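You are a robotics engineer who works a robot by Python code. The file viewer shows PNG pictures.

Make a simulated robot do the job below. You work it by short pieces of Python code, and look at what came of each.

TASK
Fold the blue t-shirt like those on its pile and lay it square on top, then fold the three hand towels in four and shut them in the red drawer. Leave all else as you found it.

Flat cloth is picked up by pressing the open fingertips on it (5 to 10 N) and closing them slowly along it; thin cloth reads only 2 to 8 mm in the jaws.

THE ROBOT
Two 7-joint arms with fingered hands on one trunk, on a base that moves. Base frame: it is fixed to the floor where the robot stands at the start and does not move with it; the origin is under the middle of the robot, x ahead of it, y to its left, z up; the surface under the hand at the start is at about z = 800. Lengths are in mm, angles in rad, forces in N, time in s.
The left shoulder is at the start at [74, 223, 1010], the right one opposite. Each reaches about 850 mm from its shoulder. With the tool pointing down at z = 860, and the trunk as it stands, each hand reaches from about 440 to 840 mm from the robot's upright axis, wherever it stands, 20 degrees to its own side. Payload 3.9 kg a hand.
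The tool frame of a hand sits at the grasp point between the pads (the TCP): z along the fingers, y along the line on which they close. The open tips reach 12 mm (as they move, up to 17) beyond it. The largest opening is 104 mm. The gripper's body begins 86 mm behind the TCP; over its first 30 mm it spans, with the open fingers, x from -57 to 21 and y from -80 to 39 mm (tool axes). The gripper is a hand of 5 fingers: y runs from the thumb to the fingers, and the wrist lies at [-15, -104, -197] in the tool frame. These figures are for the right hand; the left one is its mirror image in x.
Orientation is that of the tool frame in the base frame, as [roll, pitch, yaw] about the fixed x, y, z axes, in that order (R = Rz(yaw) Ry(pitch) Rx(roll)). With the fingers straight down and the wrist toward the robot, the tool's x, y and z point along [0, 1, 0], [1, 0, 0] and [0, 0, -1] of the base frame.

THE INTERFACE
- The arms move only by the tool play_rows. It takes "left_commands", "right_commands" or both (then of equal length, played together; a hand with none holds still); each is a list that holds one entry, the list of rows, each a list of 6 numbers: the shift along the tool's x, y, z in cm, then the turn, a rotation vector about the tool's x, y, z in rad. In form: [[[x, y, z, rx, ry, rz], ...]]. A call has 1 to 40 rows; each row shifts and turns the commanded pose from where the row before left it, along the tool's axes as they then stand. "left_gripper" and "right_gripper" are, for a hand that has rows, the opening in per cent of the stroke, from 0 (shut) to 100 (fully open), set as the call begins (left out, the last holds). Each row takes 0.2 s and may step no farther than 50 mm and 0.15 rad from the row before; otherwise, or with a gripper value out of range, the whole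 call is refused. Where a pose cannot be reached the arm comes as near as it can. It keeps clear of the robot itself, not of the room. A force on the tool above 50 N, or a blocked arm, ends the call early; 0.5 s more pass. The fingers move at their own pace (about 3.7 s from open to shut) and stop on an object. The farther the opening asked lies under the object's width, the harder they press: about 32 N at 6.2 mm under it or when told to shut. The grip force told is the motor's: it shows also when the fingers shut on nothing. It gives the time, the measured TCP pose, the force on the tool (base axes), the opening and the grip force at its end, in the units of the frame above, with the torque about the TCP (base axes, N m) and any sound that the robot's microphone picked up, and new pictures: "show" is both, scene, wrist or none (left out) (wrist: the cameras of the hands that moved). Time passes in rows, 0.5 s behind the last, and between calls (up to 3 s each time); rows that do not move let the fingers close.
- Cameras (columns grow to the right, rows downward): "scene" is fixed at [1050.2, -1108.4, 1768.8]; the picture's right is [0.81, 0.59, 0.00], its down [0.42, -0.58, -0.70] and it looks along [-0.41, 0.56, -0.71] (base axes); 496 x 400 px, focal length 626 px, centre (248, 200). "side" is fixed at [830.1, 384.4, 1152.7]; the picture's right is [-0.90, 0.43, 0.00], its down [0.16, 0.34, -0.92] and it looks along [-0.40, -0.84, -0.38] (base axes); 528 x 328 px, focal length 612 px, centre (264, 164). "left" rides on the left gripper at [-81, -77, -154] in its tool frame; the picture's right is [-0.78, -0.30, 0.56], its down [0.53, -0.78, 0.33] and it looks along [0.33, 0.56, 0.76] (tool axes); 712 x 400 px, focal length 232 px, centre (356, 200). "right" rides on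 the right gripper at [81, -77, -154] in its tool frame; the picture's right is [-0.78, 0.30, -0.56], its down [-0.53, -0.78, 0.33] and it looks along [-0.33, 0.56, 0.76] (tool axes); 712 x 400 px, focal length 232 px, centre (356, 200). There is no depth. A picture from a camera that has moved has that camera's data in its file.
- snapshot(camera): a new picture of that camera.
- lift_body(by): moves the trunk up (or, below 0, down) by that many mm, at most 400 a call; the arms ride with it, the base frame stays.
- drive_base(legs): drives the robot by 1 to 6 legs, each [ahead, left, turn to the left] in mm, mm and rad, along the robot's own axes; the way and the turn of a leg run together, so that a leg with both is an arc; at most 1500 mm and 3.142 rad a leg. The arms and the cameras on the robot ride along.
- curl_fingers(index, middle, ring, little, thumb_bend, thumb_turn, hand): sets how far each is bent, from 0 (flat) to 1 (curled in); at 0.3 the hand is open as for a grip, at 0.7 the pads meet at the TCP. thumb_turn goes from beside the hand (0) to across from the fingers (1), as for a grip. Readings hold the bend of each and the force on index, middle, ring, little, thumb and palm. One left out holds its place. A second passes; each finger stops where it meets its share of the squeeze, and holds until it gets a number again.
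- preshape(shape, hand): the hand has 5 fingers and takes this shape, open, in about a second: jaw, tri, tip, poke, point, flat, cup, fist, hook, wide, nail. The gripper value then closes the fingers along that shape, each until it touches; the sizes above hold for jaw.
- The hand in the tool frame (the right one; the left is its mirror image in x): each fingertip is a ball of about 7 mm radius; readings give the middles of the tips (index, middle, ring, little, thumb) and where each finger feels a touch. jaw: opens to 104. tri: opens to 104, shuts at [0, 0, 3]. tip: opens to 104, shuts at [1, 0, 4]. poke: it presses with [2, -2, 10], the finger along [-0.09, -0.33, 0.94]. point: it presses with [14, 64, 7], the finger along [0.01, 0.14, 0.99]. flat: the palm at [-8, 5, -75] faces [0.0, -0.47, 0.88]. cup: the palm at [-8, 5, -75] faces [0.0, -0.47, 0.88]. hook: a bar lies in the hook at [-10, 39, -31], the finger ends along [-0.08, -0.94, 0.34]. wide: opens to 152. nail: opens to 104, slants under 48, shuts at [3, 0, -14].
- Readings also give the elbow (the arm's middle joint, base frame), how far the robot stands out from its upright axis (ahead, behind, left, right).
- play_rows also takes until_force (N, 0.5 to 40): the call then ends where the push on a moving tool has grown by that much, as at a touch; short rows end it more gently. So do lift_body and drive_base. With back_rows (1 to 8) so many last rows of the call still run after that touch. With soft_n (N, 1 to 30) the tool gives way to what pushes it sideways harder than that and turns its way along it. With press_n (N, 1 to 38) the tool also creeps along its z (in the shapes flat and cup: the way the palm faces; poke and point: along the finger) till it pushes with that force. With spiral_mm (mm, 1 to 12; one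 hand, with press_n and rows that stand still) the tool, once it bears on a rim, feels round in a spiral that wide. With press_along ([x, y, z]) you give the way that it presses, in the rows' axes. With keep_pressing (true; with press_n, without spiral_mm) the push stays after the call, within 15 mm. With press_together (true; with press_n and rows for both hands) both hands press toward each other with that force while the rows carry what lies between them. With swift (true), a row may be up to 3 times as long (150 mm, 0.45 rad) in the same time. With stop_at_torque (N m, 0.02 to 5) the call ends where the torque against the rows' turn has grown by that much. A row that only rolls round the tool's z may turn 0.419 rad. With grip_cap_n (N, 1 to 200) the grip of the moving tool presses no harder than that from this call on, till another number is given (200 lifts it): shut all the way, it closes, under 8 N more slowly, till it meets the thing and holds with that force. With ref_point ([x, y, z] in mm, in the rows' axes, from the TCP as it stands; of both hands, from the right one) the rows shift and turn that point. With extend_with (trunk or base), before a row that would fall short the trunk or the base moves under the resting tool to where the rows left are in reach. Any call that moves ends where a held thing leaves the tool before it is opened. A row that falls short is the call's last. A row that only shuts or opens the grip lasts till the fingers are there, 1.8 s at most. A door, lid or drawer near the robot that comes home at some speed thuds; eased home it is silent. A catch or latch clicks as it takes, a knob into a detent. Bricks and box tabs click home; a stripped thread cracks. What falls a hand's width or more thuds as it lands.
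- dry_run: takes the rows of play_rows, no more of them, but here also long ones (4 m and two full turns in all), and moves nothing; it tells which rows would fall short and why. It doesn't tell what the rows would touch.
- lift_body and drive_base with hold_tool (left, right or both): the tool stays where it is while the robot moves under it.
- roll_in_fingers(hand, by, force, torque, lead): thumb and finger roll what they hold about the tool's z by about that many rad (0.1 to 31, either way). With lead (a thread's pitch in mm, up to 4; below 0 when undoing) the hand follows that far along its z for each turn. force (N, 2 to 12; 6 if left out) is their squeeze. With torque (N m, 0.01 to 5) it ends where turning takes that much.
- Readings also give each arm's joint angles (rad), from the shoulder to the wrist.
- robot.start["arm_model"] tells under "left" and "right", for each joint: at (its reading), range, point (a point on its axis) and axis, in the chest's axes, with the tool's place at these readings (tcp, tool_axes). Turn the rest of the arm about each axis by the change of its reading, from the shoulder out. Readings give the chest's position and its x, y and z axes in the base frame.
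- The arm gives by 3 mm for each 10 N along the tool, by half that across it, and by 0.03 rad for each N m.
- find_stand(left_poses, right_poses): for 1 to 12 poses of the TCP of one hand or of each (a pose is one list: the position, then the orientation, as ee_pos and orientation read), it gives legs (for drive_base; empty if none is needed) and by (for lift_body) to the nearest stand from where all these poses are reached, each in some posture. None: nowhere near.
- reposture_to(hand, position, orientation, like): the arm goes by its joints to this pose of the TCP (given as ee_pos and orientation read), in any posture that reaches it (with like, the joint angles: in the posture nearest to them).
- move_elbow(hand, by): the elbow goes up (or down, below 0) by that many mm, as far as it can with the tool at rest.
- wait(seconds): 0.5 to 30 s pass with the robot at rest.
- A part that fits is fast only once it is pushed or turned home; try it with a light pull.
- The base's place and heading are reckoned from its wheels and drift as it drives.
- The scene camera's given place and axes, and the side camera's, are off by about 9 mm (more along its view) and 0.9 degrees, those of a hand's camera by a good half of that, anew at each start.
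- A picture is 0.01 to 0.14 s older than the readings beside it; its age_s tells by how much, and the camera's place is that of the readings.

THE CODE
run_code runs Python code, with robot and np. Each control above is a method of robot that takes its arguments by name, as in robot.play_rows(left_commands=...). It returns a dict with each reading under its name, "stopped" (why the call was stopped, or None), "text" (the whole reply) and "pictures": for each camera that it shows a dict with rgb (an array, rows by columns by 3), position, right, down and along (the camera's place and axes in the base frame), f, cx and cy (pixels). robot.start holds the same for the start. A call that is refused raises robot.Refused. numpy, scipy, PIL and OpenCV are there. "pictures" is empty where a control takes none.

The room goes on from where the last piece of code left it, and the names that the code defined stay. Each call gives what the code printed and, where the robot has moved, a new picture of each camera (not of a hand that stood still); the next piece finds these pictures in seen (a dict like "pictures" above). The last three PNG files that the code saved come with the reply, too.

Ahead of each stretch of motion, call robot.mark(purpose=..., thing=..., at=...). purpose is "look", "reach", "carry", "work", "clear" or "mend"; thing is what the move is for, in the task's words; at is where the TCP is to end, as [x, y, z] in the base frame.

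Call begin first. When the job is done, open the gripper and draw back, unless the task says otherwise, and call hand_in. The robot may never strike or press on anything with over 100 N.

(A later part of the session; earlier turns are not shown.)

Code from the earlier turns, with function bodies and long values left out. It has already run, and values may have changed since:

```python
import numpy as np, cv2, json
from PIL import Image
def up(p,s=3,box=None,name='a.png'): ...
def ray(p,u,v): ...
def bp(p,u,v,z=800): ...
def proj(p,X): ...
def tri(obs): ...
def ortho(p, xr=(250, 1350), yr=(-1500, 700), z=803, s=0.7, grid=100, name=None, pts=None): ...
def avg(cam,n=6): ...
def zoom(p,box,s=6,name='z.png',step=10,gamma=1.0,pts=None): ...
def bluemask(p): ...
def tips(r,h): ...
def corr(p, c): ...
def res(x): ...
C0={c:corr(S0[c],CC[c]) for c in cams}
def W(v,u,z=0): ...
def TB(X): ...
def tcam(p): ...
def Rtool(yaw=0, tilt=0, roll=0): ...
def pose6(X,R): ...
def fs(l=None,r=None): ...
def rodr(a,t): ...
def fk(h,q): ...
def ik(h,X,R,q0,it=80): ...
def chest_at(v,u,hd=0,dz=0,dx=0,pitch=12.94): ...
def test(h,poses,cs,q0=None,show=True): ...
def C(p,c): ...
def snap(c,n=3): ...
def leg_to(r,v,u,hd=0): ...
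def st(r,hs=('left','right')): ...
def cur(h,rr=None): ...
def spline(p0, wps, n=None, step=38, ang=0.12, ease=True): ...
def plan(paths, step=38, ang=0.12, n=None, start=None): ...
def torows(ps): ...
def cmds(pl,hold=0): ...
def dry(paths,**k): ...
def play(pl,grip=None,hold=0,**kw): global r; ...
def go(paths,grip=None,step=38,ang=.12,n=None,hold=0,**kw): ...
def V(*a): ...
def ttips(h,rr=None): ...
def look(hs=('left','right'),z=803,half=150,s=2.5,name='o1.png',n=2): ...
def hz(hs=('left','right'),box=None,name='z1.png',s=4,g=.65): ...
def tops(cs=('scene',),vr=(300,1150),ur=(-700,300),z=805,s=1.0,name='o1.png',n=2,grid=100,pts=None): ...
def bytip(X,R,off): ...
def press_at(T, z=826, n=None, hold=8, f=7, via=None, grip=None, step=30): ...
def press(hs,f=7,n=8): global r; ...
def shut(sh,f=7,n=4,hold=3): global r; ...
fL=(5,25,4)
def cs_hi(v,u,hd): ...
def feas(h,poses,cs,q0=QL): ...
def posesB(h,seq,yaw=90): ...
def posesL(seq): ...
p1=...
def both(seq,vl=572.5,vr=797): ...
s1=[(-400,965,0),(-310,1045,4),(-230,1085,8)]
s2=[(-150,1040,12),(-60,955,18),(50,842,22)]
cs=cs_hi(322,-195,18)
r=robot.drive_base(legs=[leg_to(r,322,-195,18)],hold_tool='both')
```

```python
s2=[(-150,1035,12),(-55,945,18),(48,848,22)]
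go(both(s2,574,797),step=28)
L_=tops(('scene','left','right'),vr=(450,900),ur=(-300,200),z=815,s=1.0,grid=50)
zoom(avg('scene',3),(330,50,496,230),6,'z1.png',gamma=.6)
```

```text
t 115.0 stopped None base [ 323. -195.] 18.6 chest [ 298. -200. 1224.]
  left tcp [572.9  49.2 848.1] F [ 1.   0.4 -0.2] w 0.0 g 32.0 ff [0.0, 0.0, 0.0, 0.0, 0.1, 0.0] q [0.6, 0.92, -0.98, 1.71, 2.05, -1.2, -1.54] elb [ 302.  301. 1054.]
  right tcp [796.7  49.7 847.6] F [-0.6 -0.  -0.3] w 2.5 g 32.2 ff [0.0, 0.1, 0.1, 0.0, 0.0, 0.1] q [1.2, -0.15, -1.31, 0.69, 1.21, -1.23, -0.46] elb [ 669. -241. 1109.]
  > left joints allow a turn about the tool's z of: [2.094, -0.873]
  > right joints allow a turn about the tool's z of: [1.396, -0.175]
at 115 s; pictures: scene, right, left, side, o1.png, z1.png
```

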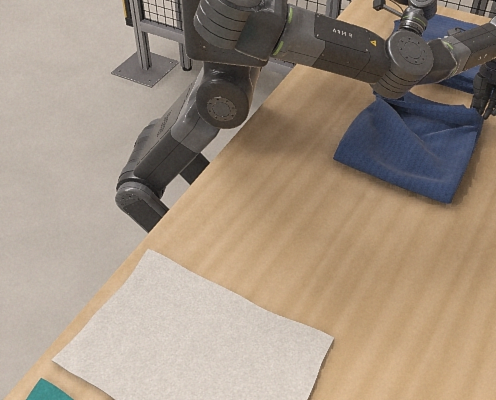

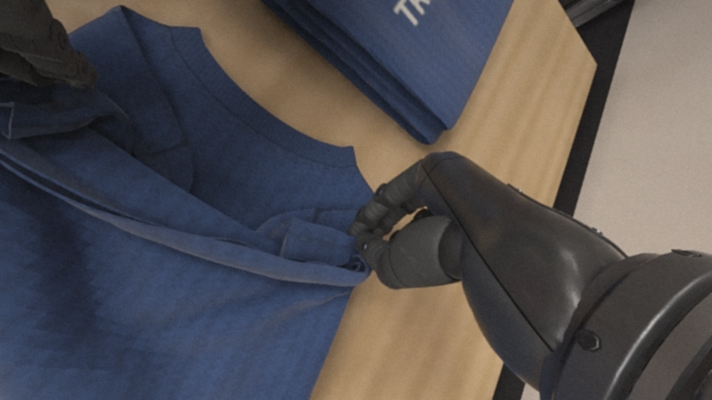

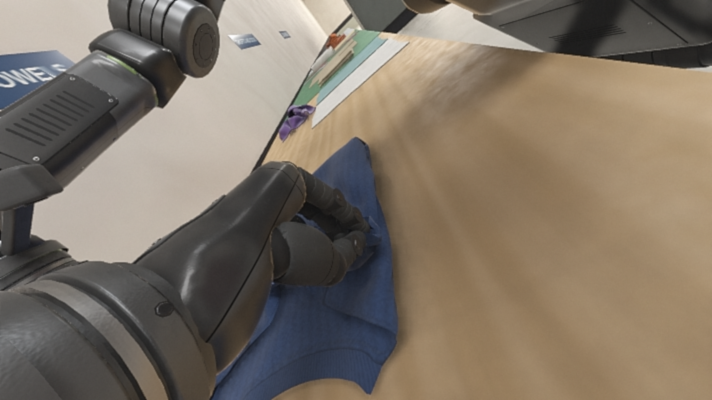

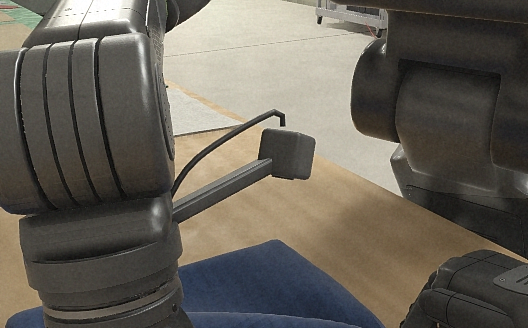

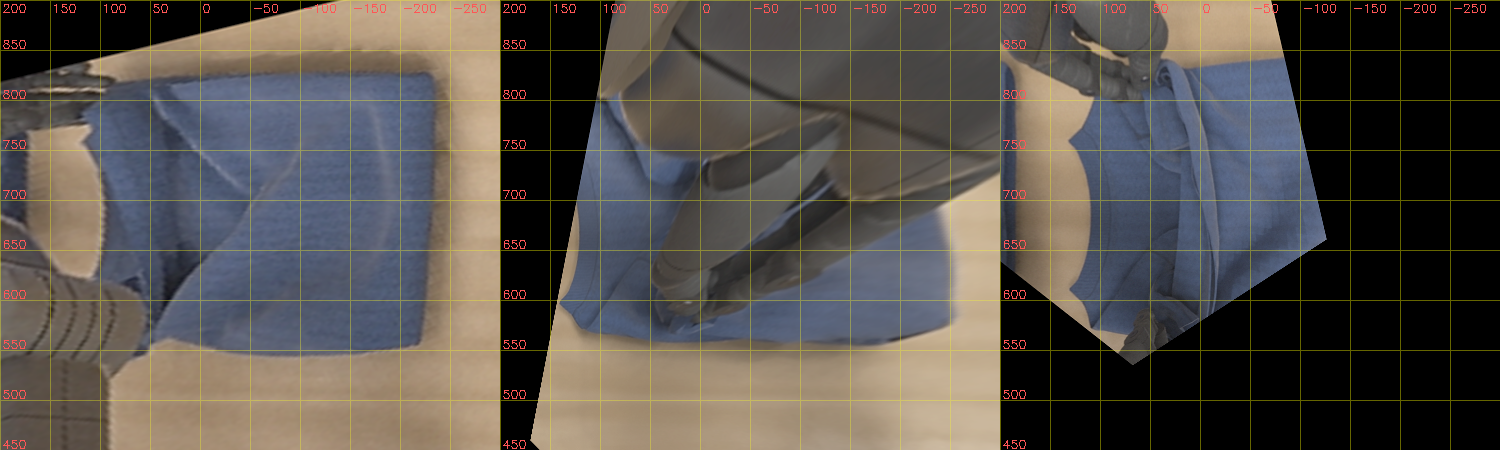

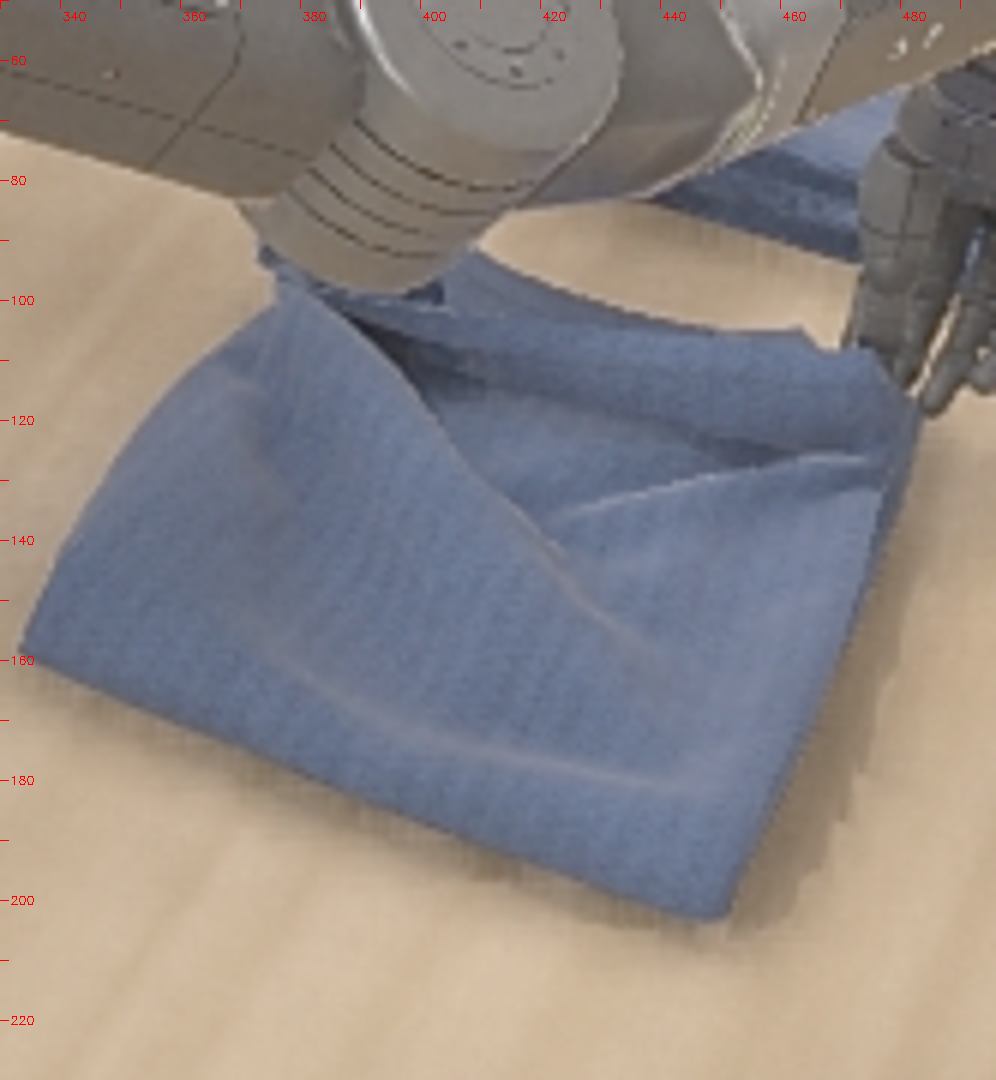

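```python
pp={'left':[(V(569,55,840),Rtool(-90,0,-33))],'right':[(V(812,62,842),Rtool(88,0,30))]}
q=dry(pp,n=5)
if 'every row' in q['text']:
    go(pp,n=5)
    zoom(avg('scene',3),(330,50,496,230),6,'z1.png',gamma=.6)
    zoom(avg('right',2),(0,0,450,400),2.5,'z2.png',gamma=.55)
```

```text
5 rows: right hand would fall short: row 4, 5 (row 4: joint 2 at its end (1 is at the shoulder); short by 4.0 mm and 0.035 rad; the last pose is in reach with the trunk moved by -50.0 mm; with extend_with the robot looks for a place from which the rows are in reach)
left fingertips at the last pose, as now bent (base frame): [[552.0, 111.0, 841.0], [570.0, 121.0, 840.0], [586.0, 128.0, 840.0], [600.0, 135.0, 851.0], [556.0, 123.0, 842.0]]
right fingertips at the last pose, as now bent (base frame): [[791.0, 169.0, 834.0], [808.0, 171.0, 832.0], [825.0, 168.0, 840.0], [839.0, 177.0, 850.0], [800.0, 167.0, 842.0]]
at 115 s; pictures: scene, side
```

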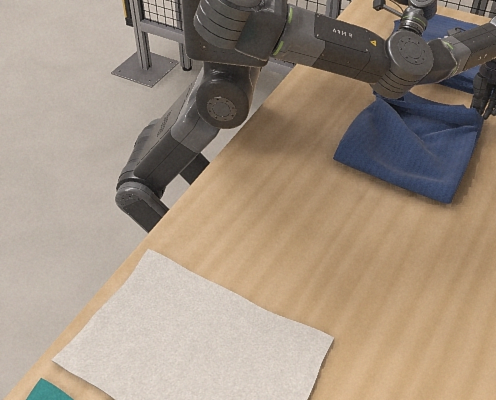

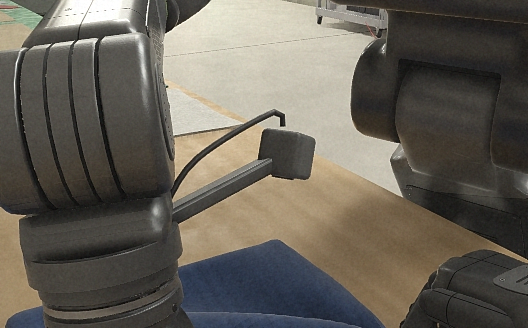

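```python
pp={'left':[(V(569,55,840),Rtool(-90,0,-33))],'right':[(V(812,62,842),Rtool(90,-14,29))]}
q=dry(pp,n=5)
if 'every row' in q['text']:
    go(pp,n=5)
    zoom(avg('scene',3),(330,50,496,230),6,'z1.png',gamma=.6)
    zoom(avg('right',2),(0,0,450,400),2.5,'z2.png',gamma=.55)
```

```text
5 rows: every row is in reach
left fingertips at the last pose, as now bent (base frame): [[552.0, 111.0, 841.0], [570.0, 121.0, 840.0], [586.0, 128.0, 840.0], [600.0, 135.0, 851.0], [556.0, 123.0, 842.0]]
right fingertips at the last pose, as now bent (base frame): [[793.0, 169.0, 833.0], [810.0, 171.0, 835.0], [824.0, 169.0, 847.0], [835.0, 178.0, 860.0], [799.0, 167.0, 843.0]]
t 116.7 stopped None base [ 323. -195.] 18.6 chest [ 298. -200. 1225.]
  left tcp [569.5  55.1 840. ] F [ 1.4  0.7 -0.7] w 0.0 g 31.9 ff [0.0, 0.0, 0.0, 0.1, 0.0, 0.0] q [0.52, 0.88, -0.91, 1.55, 2.24, -1.3, -1.75] elb [ 296.  289. 1037.]
  right tcp [811.7  61.7 842.9] F [-0.6 -0.3 -0.1] w 1.6 g 31.5 ff [0.0, 0.0, 0.0, 0.1, 0.1, 0.0] q [1.25, -0.26, -1.51, 0.62, 1.06, -1.18, -0.31] elb [ 652. -208. 1123.]
  > left joints allow a turn about the tool's z of: [1.745, -1.047]
  > right joints allow a turn about the tool's z of: [1.047, -0.175]
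at 118 s; pictures: scene, right, left, side, z1.png, z2.png
```

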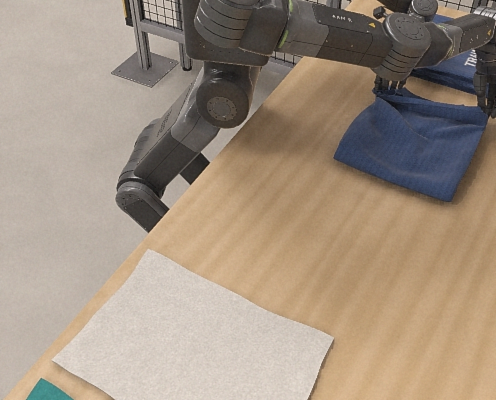

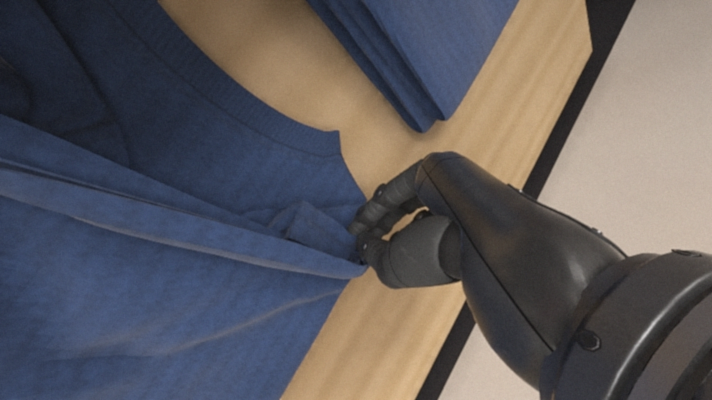

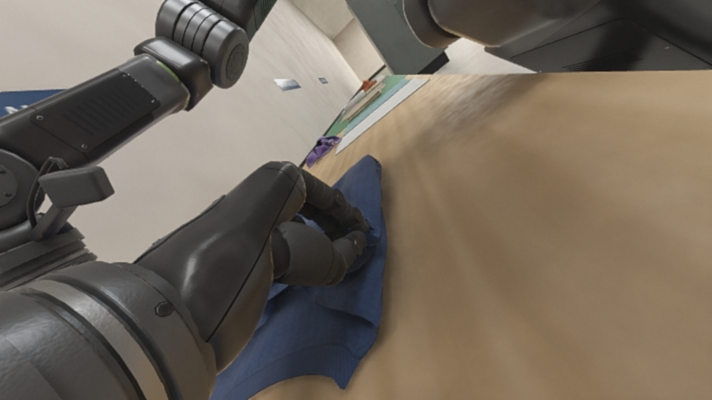

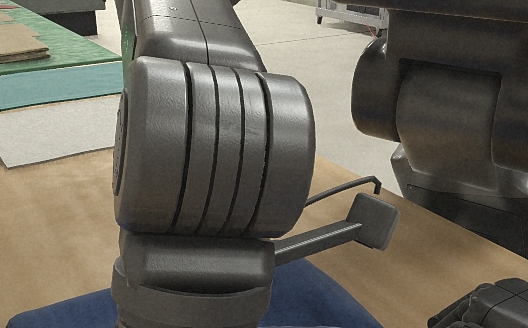

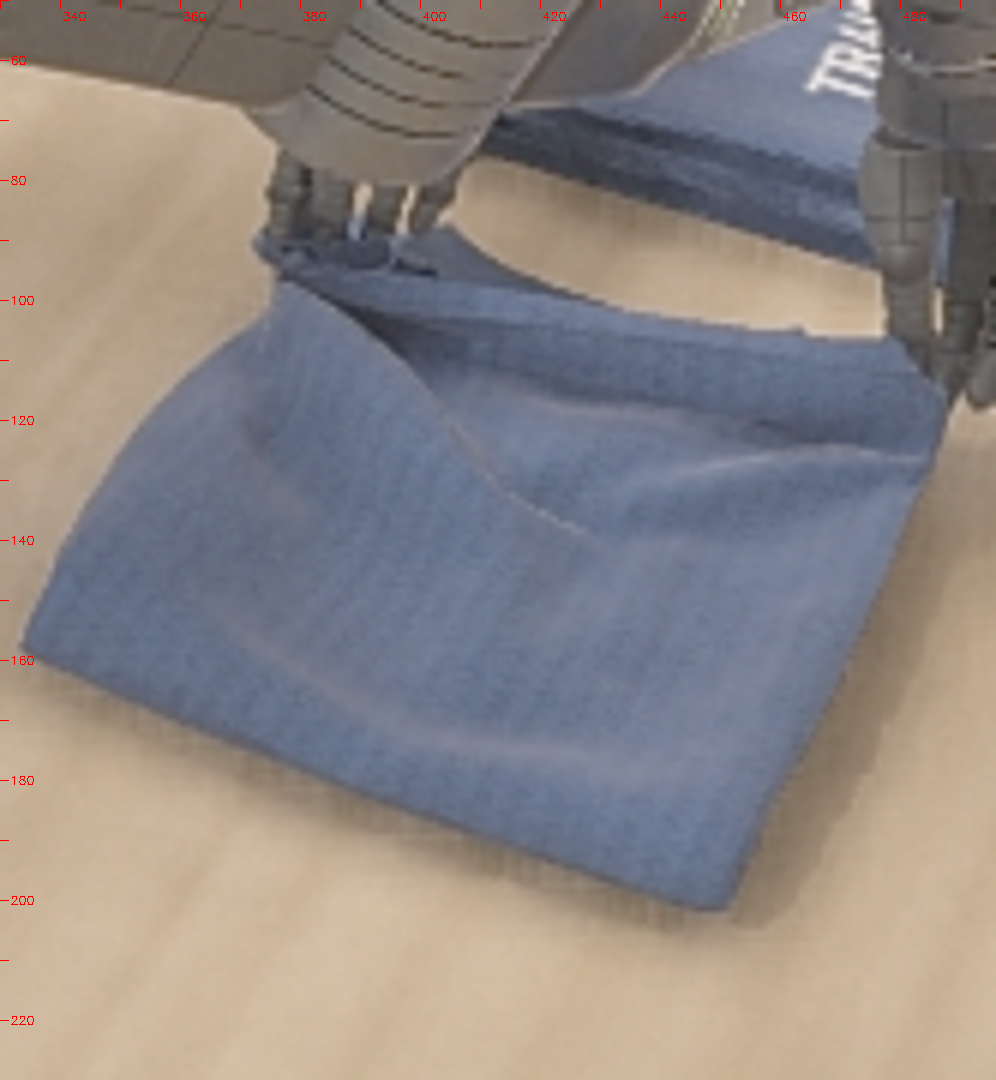

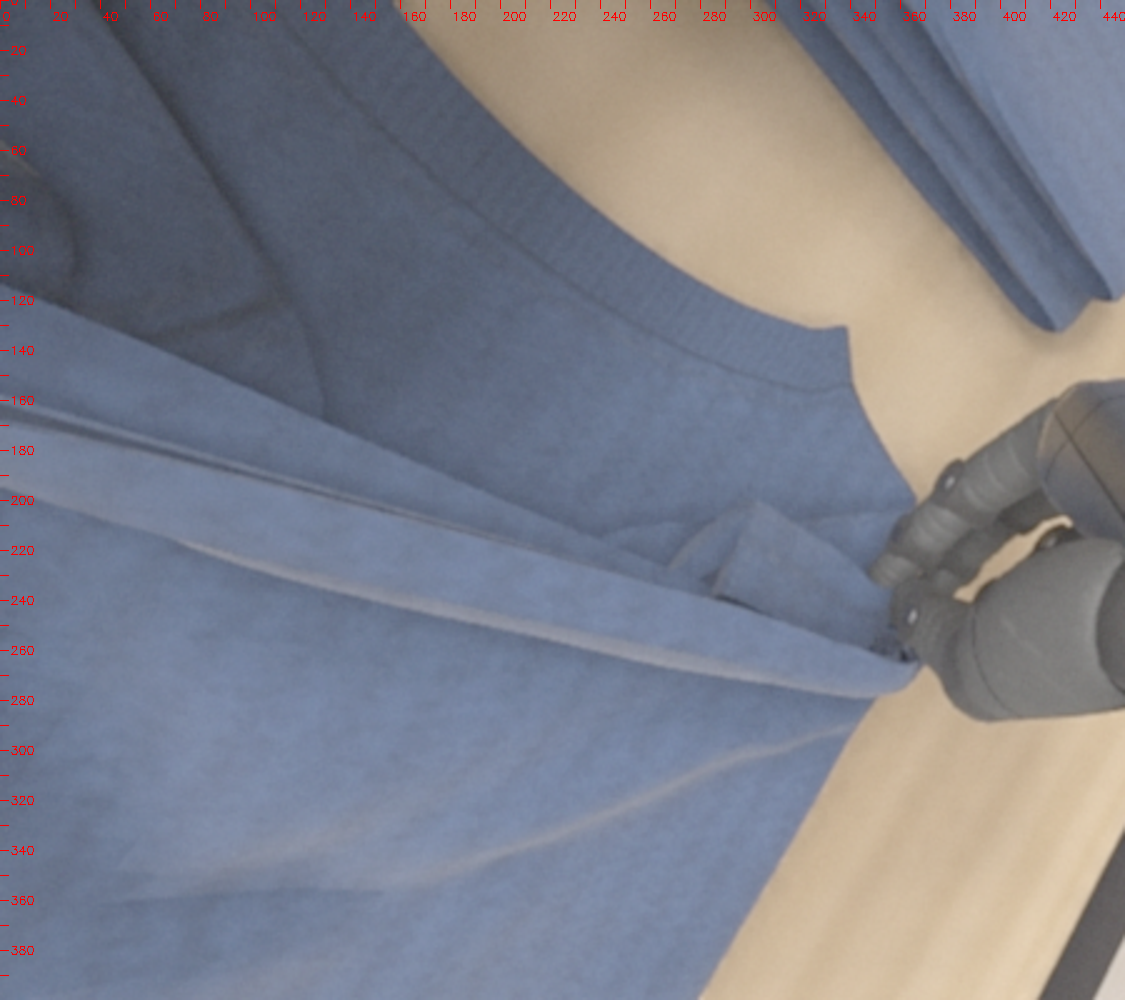

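```python
robot.mark(purpose="clear",thing="blue t-shirt",at=W(805,130,842).round().tolist())
t25=(0,-25,3)
pp={'left':[(V(570,64,840),Rtool(-90,0,-22)),bytip((578,70,837),Rtool(-90,0,-8),fL),bytip((580,104,835),Rtool(-90,0,2),fL)],
    'right':[(V(810,70,842),Rtool(90,-12,18)),bytip((806,72,838),Rtool(90,-8,2),t25),bytip((802,104,835),Rtool(90,-5,-5),t25)]}
q=dry(pp,n=12)
if 'every row' in q['text']:
    go(pp,n=12,grip=35)
    zoom(avg('scene',3),(330,50,496,230),6,'z1.png',gamma=.6)
    L_=tops(('scene','left','right'),vr=(450,900),ur=(-300,200),z=815,s=1.0,grid=50)
```

```text
12 rows: every row is in reach
left fingertips at the last pose, as now bent (base frame): [[548.0, 187.0, 833.0], [566.0, 196.0, 836.0], [583.0, 202.0, 840.0], [598.0, 201.0, 851.0], [552.0, 196.0, 840.0]]
right fingertips at the last pose, as now bent (base frame): [[772.0, 237.0, 836.0], [789.0, 240.0, 836.0], [806.0, 234.0, 842.0], [819.0, 237.0, 855.0], [781.0, 232.0, 842.0]]
t 121.2 stopped None base [ 323. -195.] 18.6 chest [ 298. -199. 1224.]
  left tcp [575.4 128.2 839.2] F [ 0.   0.3 -0.3] w 38.2 g 0.2 ff [0.1, 0.1, 0.0, 0.0, 0.1, 0.0] q [0.73, 1.0, -1.04, 1.79, 1.7, -1.26, -1.33] elb [ 304.  317. 1086.]
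  right tcp [801.6 128.5 839.2] F [-0.6 -0.1 -0.2] w 35.4 g 0.1 ff [0.1, 0.1, 0.0, 0.1, 0.0, 0.0] q [1.17, -0.08, -1.45, 0.77, 1.48, -0.69, -0.58] elb [ 674. -261. 1094.]
  > left joints allow a turn about the tool's z of: [2.443, -3.316]
  > right joints allow a turn about the tool's z of: [0.0, -0.349]
at 121 s; pictures: scene, right, left, side, z1.png, o1.png
```

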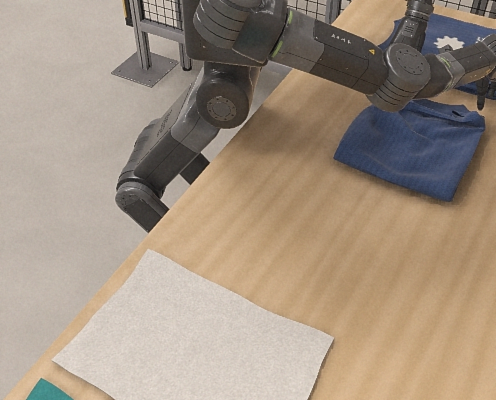

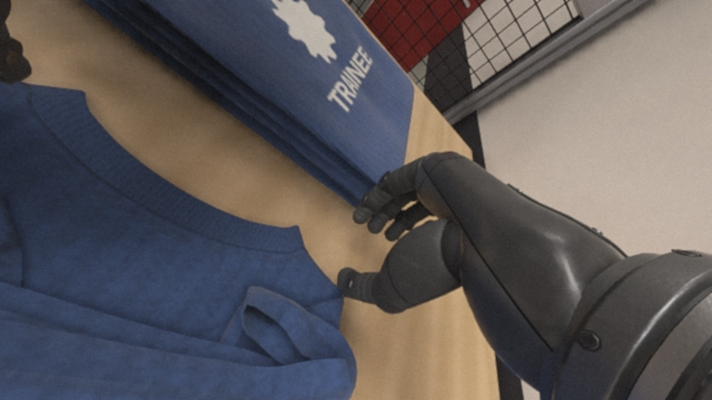

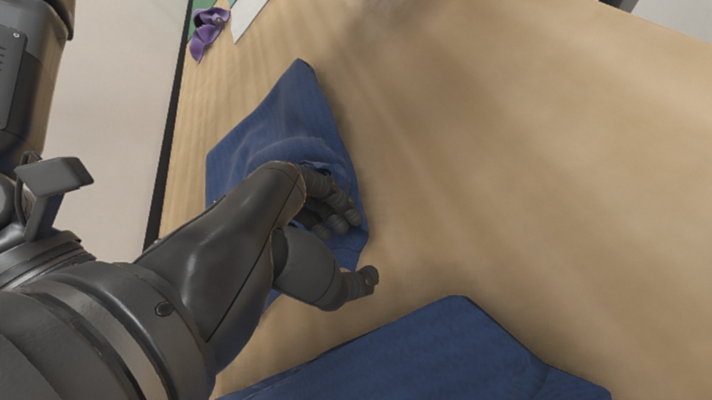

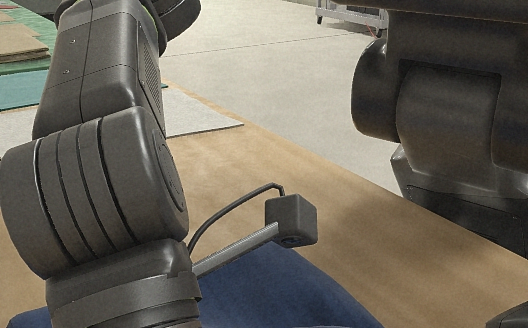

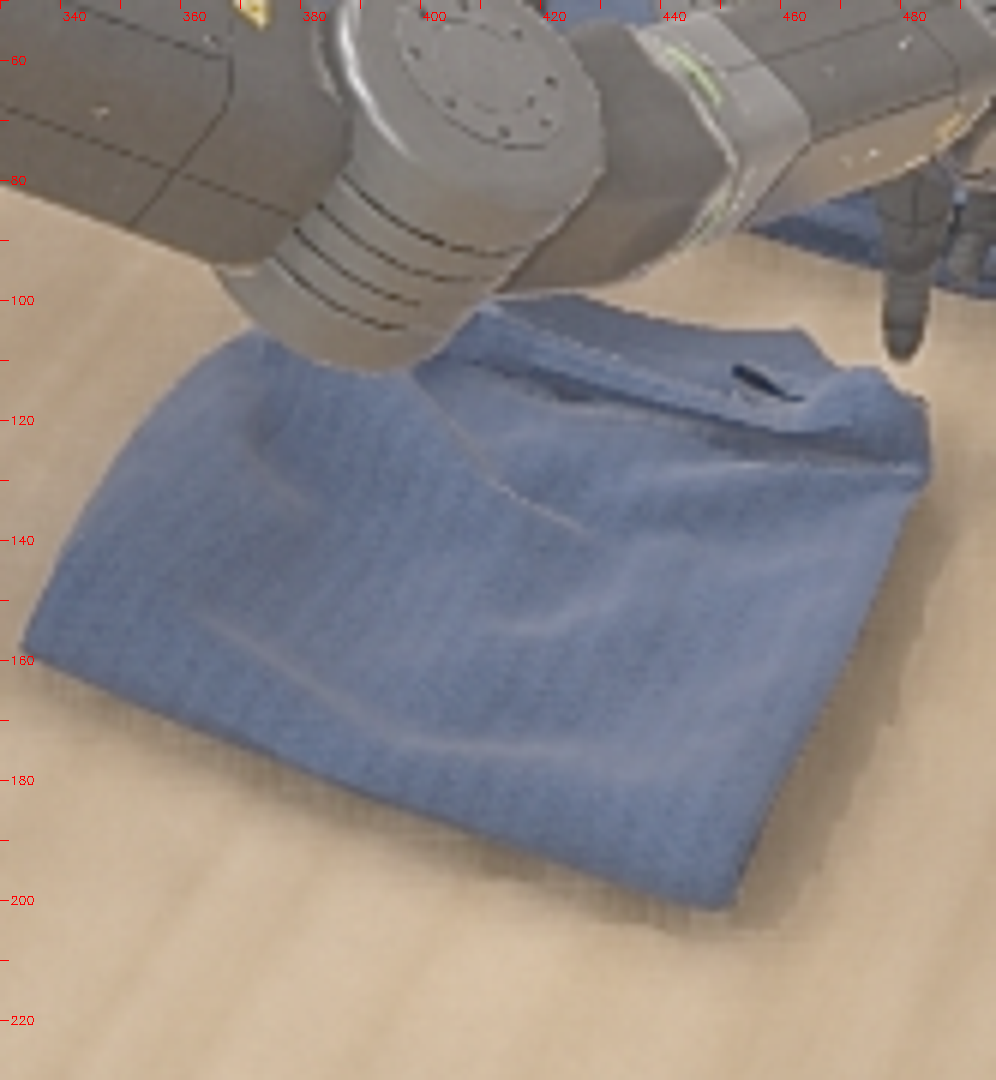

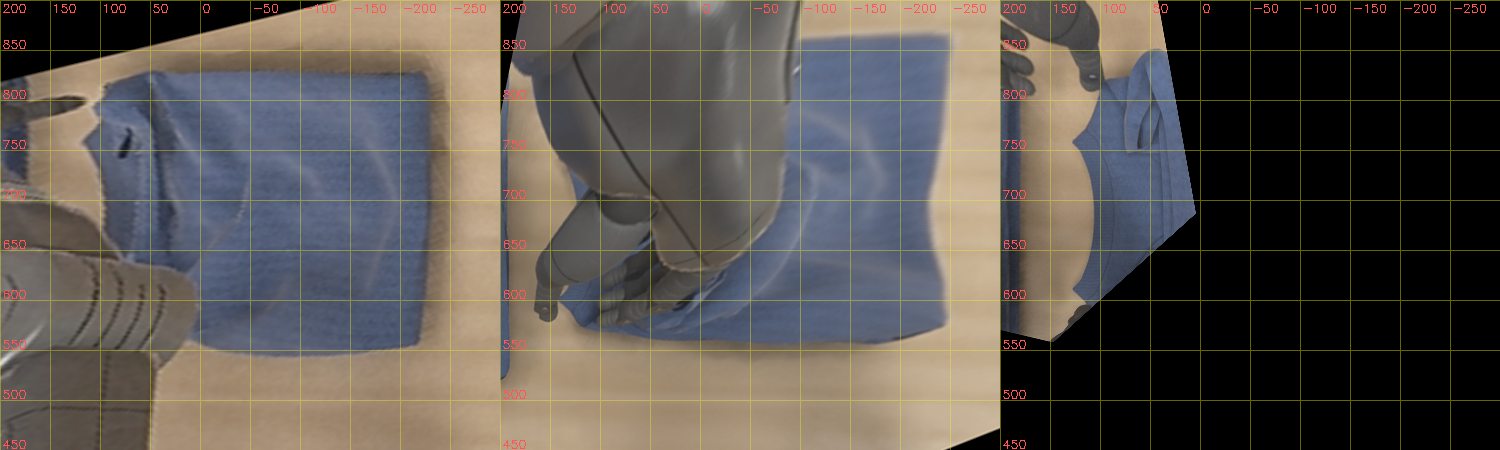

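```python
robot.mark(purpose="reach",thing="blue t-shirt",at=W(790,-40,930).round().tolist())
XL,RL=cur('left');XR,RR=cur('right')
pp={'left':[(XL+V(0,-3,45),Rtool(-82)),(V(565,110,930),Rtool(-45)),(V(560,90,930),Rtool(0))],
    'right':[(XR+V(0,-3,45),Rtool(90,-5)),(V(795,50,925),Rtool(90)),(V(790,-30,925),Rtool(90))]}
q=dry(pp)
if 'every row' in q['text']:
    go(pp)
    L_=tops(('scene','left','right'),vr=(500,880),ur=(-260,160),z=820,s=1.25,grid=50)
    zoom(L_['left'],(250,0,650,400),3,'z1.png',gamma=.55);zoom(L_['right'],(50,50,450,400),3,'z2.png',gamma=.55)
```

```text
15 rows: left hand would fall short: row 15 (row 15: joint 4 at its end (1 is at the shoulder); short by 3.0 mm and 0.07 rad; the last pose is in reach with the trunk moved by 50.0 mm; with extend_with the robot looks for a place from which the rows are in reach)
left fingertips at the last pose, as now bent (base frame): [[570.0, 156.0, 926.0], [569.0, 173.0, 926.0], [567.0, 190.0, 930.0], [567.0, 205.0, 942.0], [518.0, 156.0, 927.0]]
right fingertips at the last pose, as now bent (base frame): [[778.0, 94.0, 921.0], [795.0, 95.0, 921.0], [812.0, 97.0, 925.0], [826.0, 102.0, 937.0], [790.0, 42.0, 922.0]]
at 121 s; pictures: scene, side
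```

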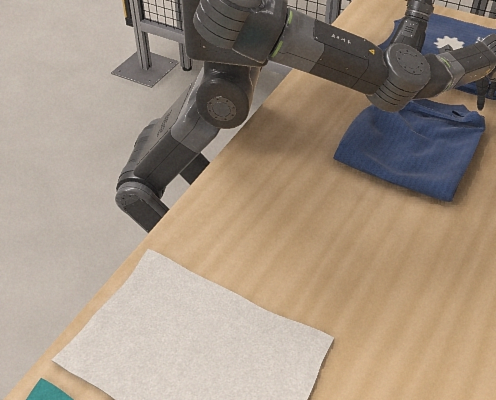

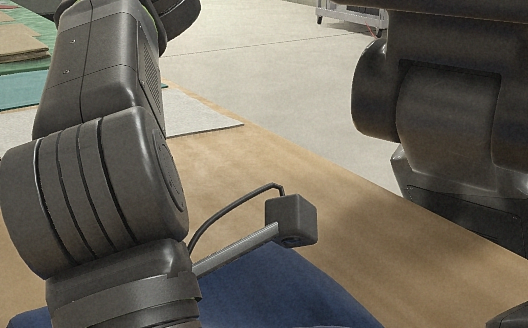

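```python
pp={'left':[(XL+V(0,-3,40),Rtool(-80)),(V(580,115,900),Rtool(-40)),(V(590,100,900),Rtool(5))],
    'right':[(XR+V(0,-3,45),Rtool(90,-5)),(V(795,50,920),Rtool(90)),(V(790,-30,915),Rtool(90))]}
q=dry(pp)
if 'every row' in q['text']:
    go(pp)
    L_=tops(('scene','left','right'),vr=(500,880),ur=(-260,160),z=820,s=1.25,grid=50)
    zoom(L_['left'],(250,0,650,400),3,'z1.png',gamma=.55);zoom(L_['right'],(50,50,450,400),3,'z2.png',gamma=.55)
```

```text
16 rows: every row is in reach
left fingertips at the last pose, as now bent (base frame): [[598.0, 172.0, 896.0], [596.0, 189.0, 896.0], [592.0, 206.0, 900.0], [591.0, 221.0, 913.0], [547.0, 167.0, 897.0]]
right fingertips at the last pose, as now bent (base frame): [[778.0, 94.0, 911.0], [795.0, 95.0, 911.0], [812.0, 97.0, 915.0], [827.0, 102.0, 927.0], [791.0, 42.0, 912.0]]
t 124.9 stopped None base [ 323. -195.] 18.6 chest [ 298. -201. 1223.]
  left tcp [589.9  99.2 900.1] F [ 0.2 -0.2  0.2] w 38.2 g 0.0 ff [0.0, 0.0, 0.0, 0.0, 0.0, 0.0] q [0.54, 1.05, -0.94, 2.4, 0.5, -1.3, 0.97] elb [ 269.  316. 1077.]
  right tcp [789.3 -30.1 914.9] F [-0.5  0.5 -0.2] w 35.4 g 0.0 ff [0.0, 0.0, 0.0, 0.1, 0.1, 0.0] q [1.26, 0.46, -1.44, 1.5, 1.44, -0.9, -0.27] elb [ 720. -428. 1130.]
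  > left joints allow a turn about the tool's z of: [4.189, -0.698]
  > right joints allow a turn about the tool's z of: [3.491, -1.571]
at 125 s; pictures: scene, right, left, side, o1.png, z1.png, z2.png
```

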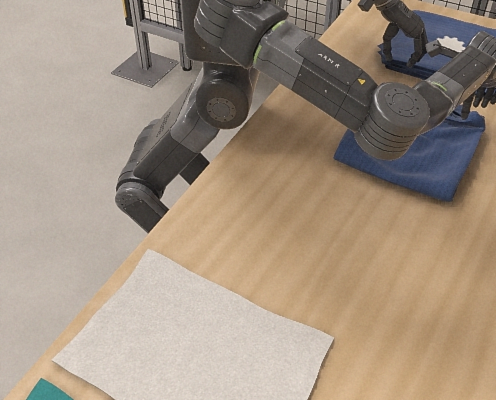

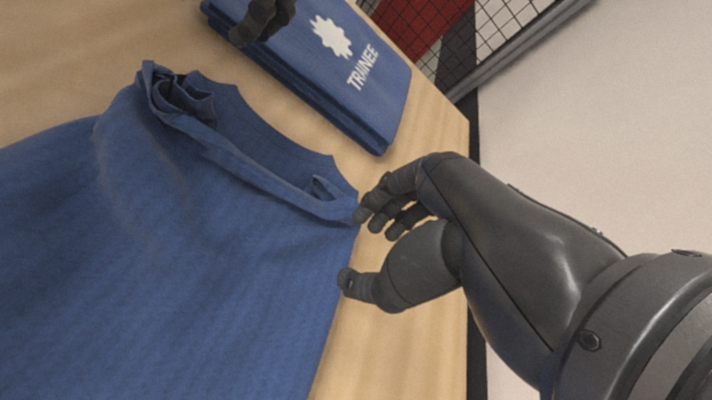

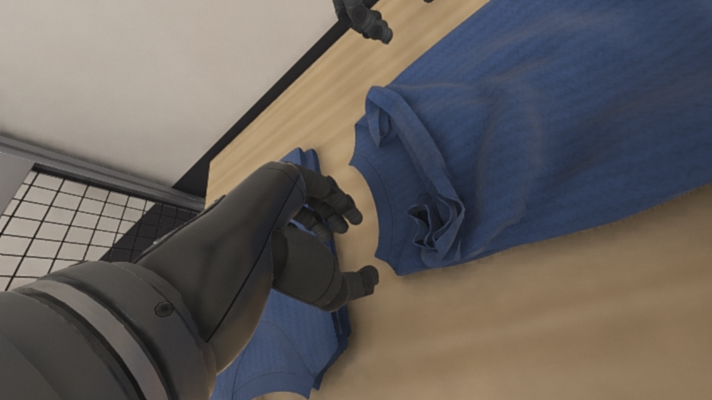

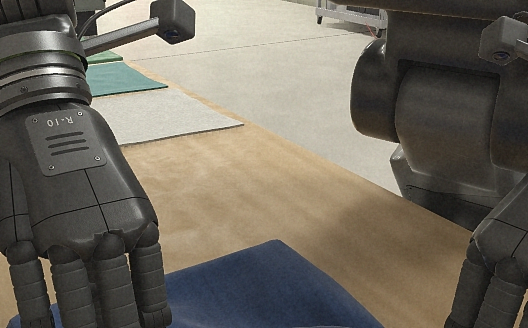

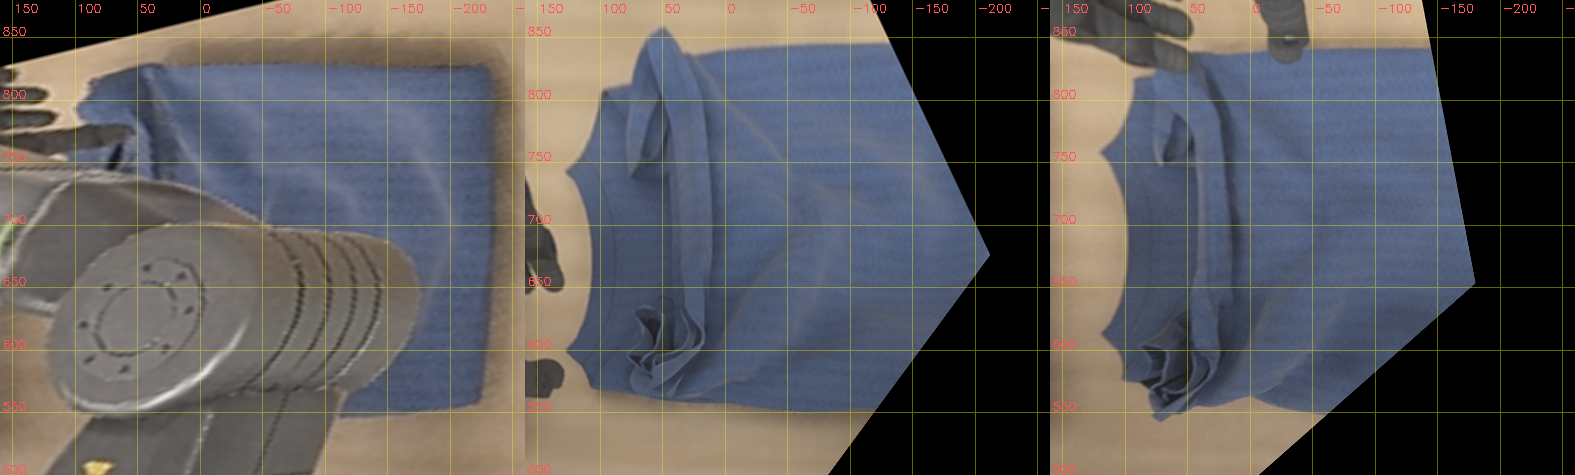

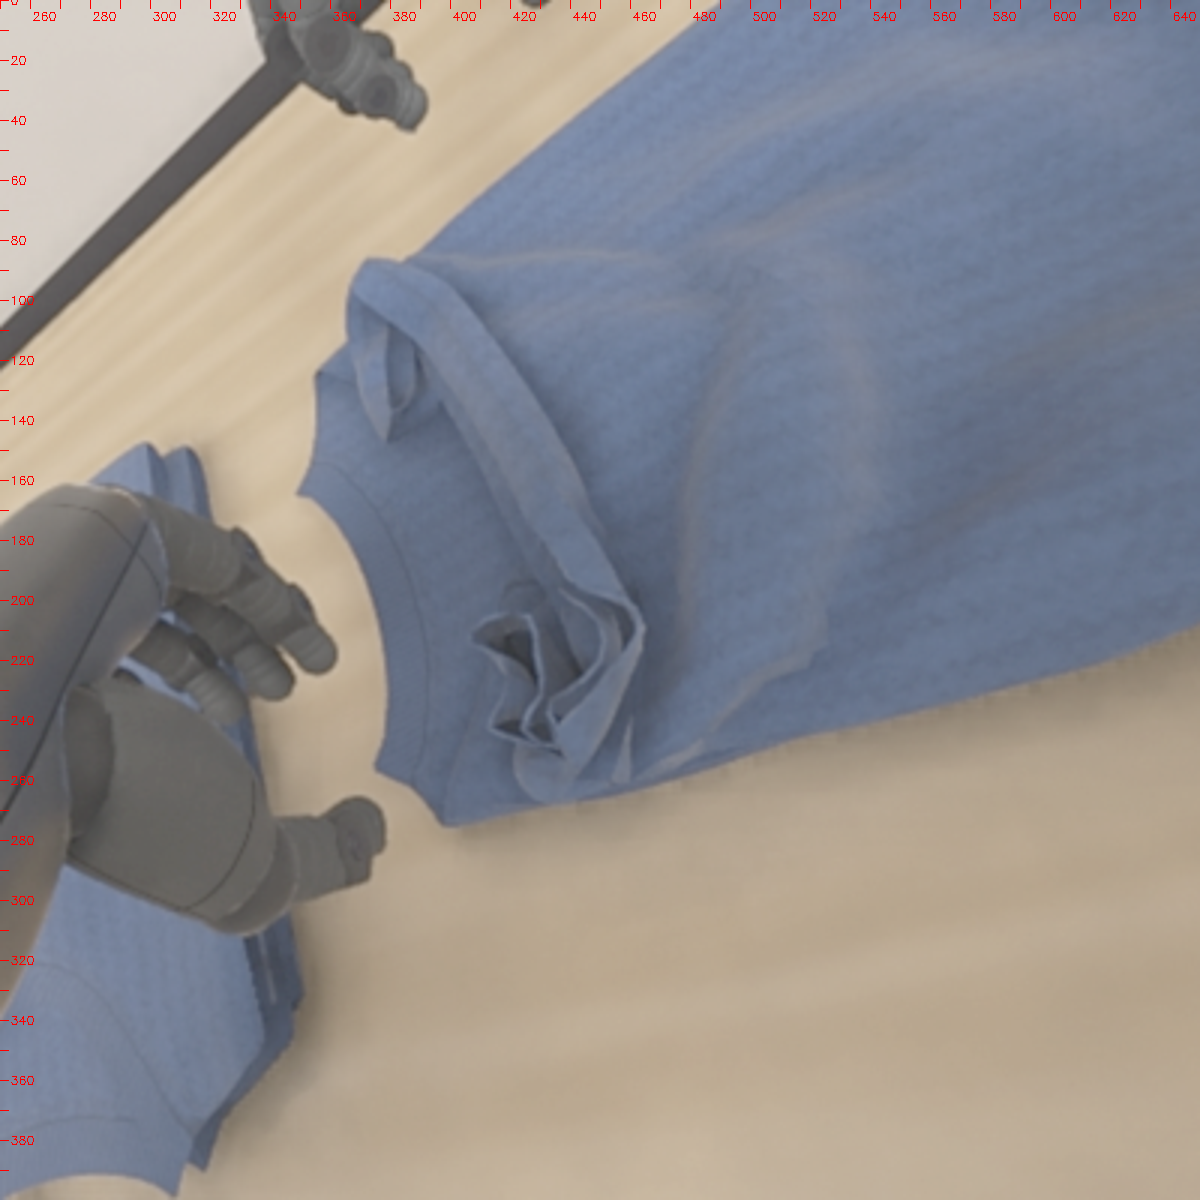

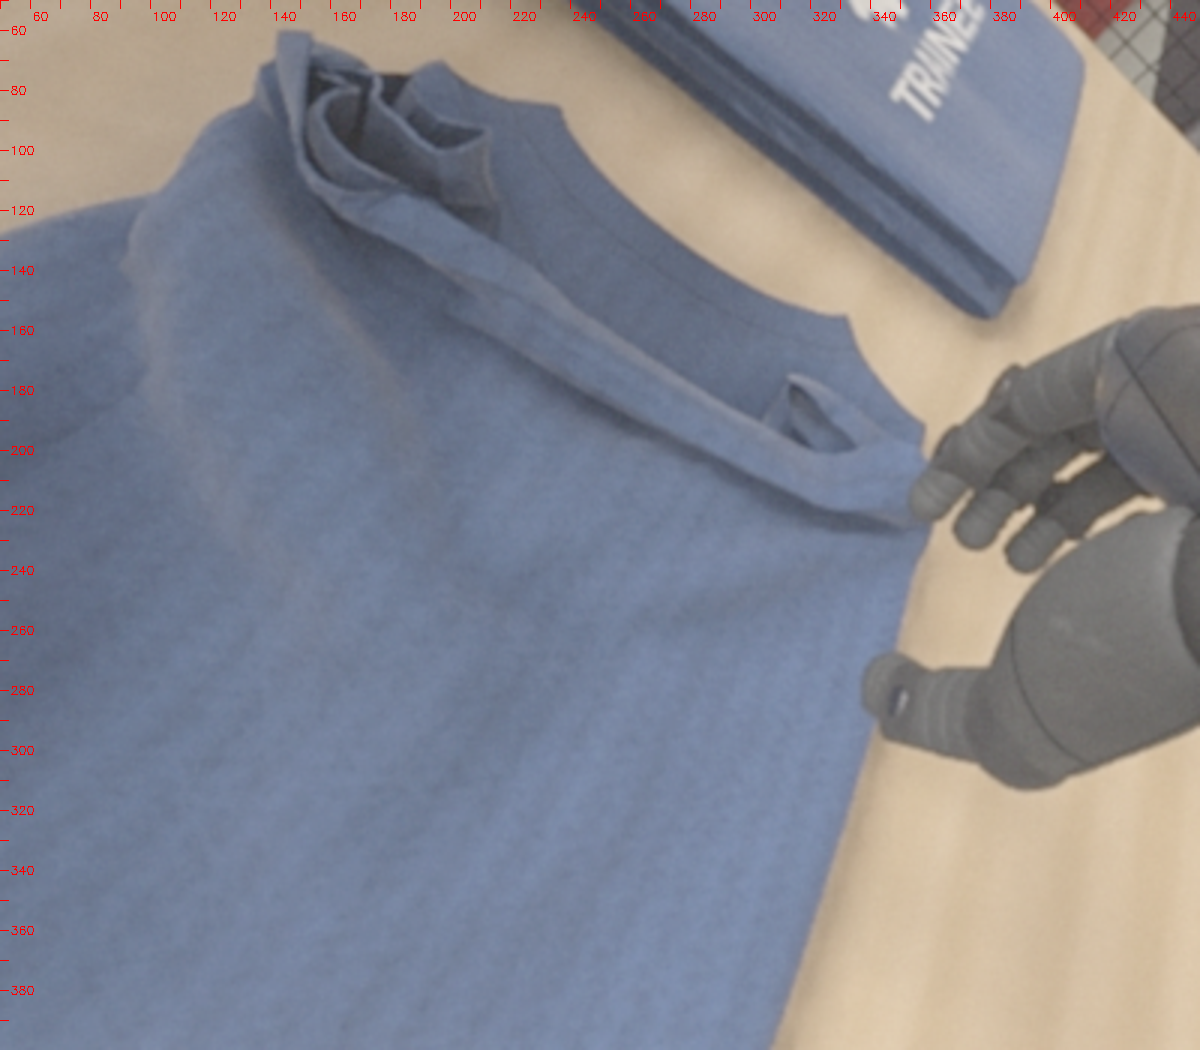

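```python
a,b,sc=L_['left'],L_['right'],L_['scene']
for nm,l,rr_ in [('near flap tip',(408,209),(213,93)),('far flap tip',(379,147),(314,175)),('far neck',(348.5,164.5),(332.5,155.5)),('near neck',(374.5,255.5),(237,86)),('near shoulder',(398,275),(197,71)),('far shoulder',(355,124),(358,192)),('near top',(437,252),(153,62)),('hem kink',(438,197),(186,112)),('pile far top',(299,147.5),(392,146)),('pile far low',(313,149),(381,157))]:
    X,e=tri([(a,*l),(b,*rr_)]);print(nm,X.round(),e)
for z in (840,):
    Image.fromarray((255*(np.hstack([ortho(p,(430,900),(150,550),z,1.3,50) for p in (tcam(C0['scene']),b,a)])/255.)**.7).astype('uint8')).save('o1.png')
zoom(b,(190,0,430,170),5,'z1.png',gamma=.6)
```

```text
near flap tip [617.  61. 854.] [array([-0.1, -0. ]), array([-0.1,  0. ])]
far flap tip [750.  79. 810.] [array([-0.7, -0.2]), array([-0.7,  0.4])]
far neck [763. 138. 800.] [array([-0.1, -0. ]), array([-0.1,  0. ])]
near neck [607. 136. 801.] [array([0.1, 0. ]), array([ 0., -0.])]
near shoulder [572. 110. 810.] [array([0.5, 0.1]), array([ 0.5, -0.2])]
far shoulder [822. 101. 809.] [array([0.3, 0.1]), array([ 0.3, -0.2])]
near top [569.  52. 853.] [array([ 0., -0.]), array([-0., -0.])]
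hem kink [615.  30. 851.] [array([2. , 0.2]), array([ 2. , -0.7])]
pile far top [843. 214. 826.] [array([-0.9, -0.3]), array([-0.8,  0.5])]
pile far low [840. 198. 806.] [array([-0.4, -0.2]), array([-0.4,  0.2])]
at 125 s; pictures: o1.png, z1.png
```

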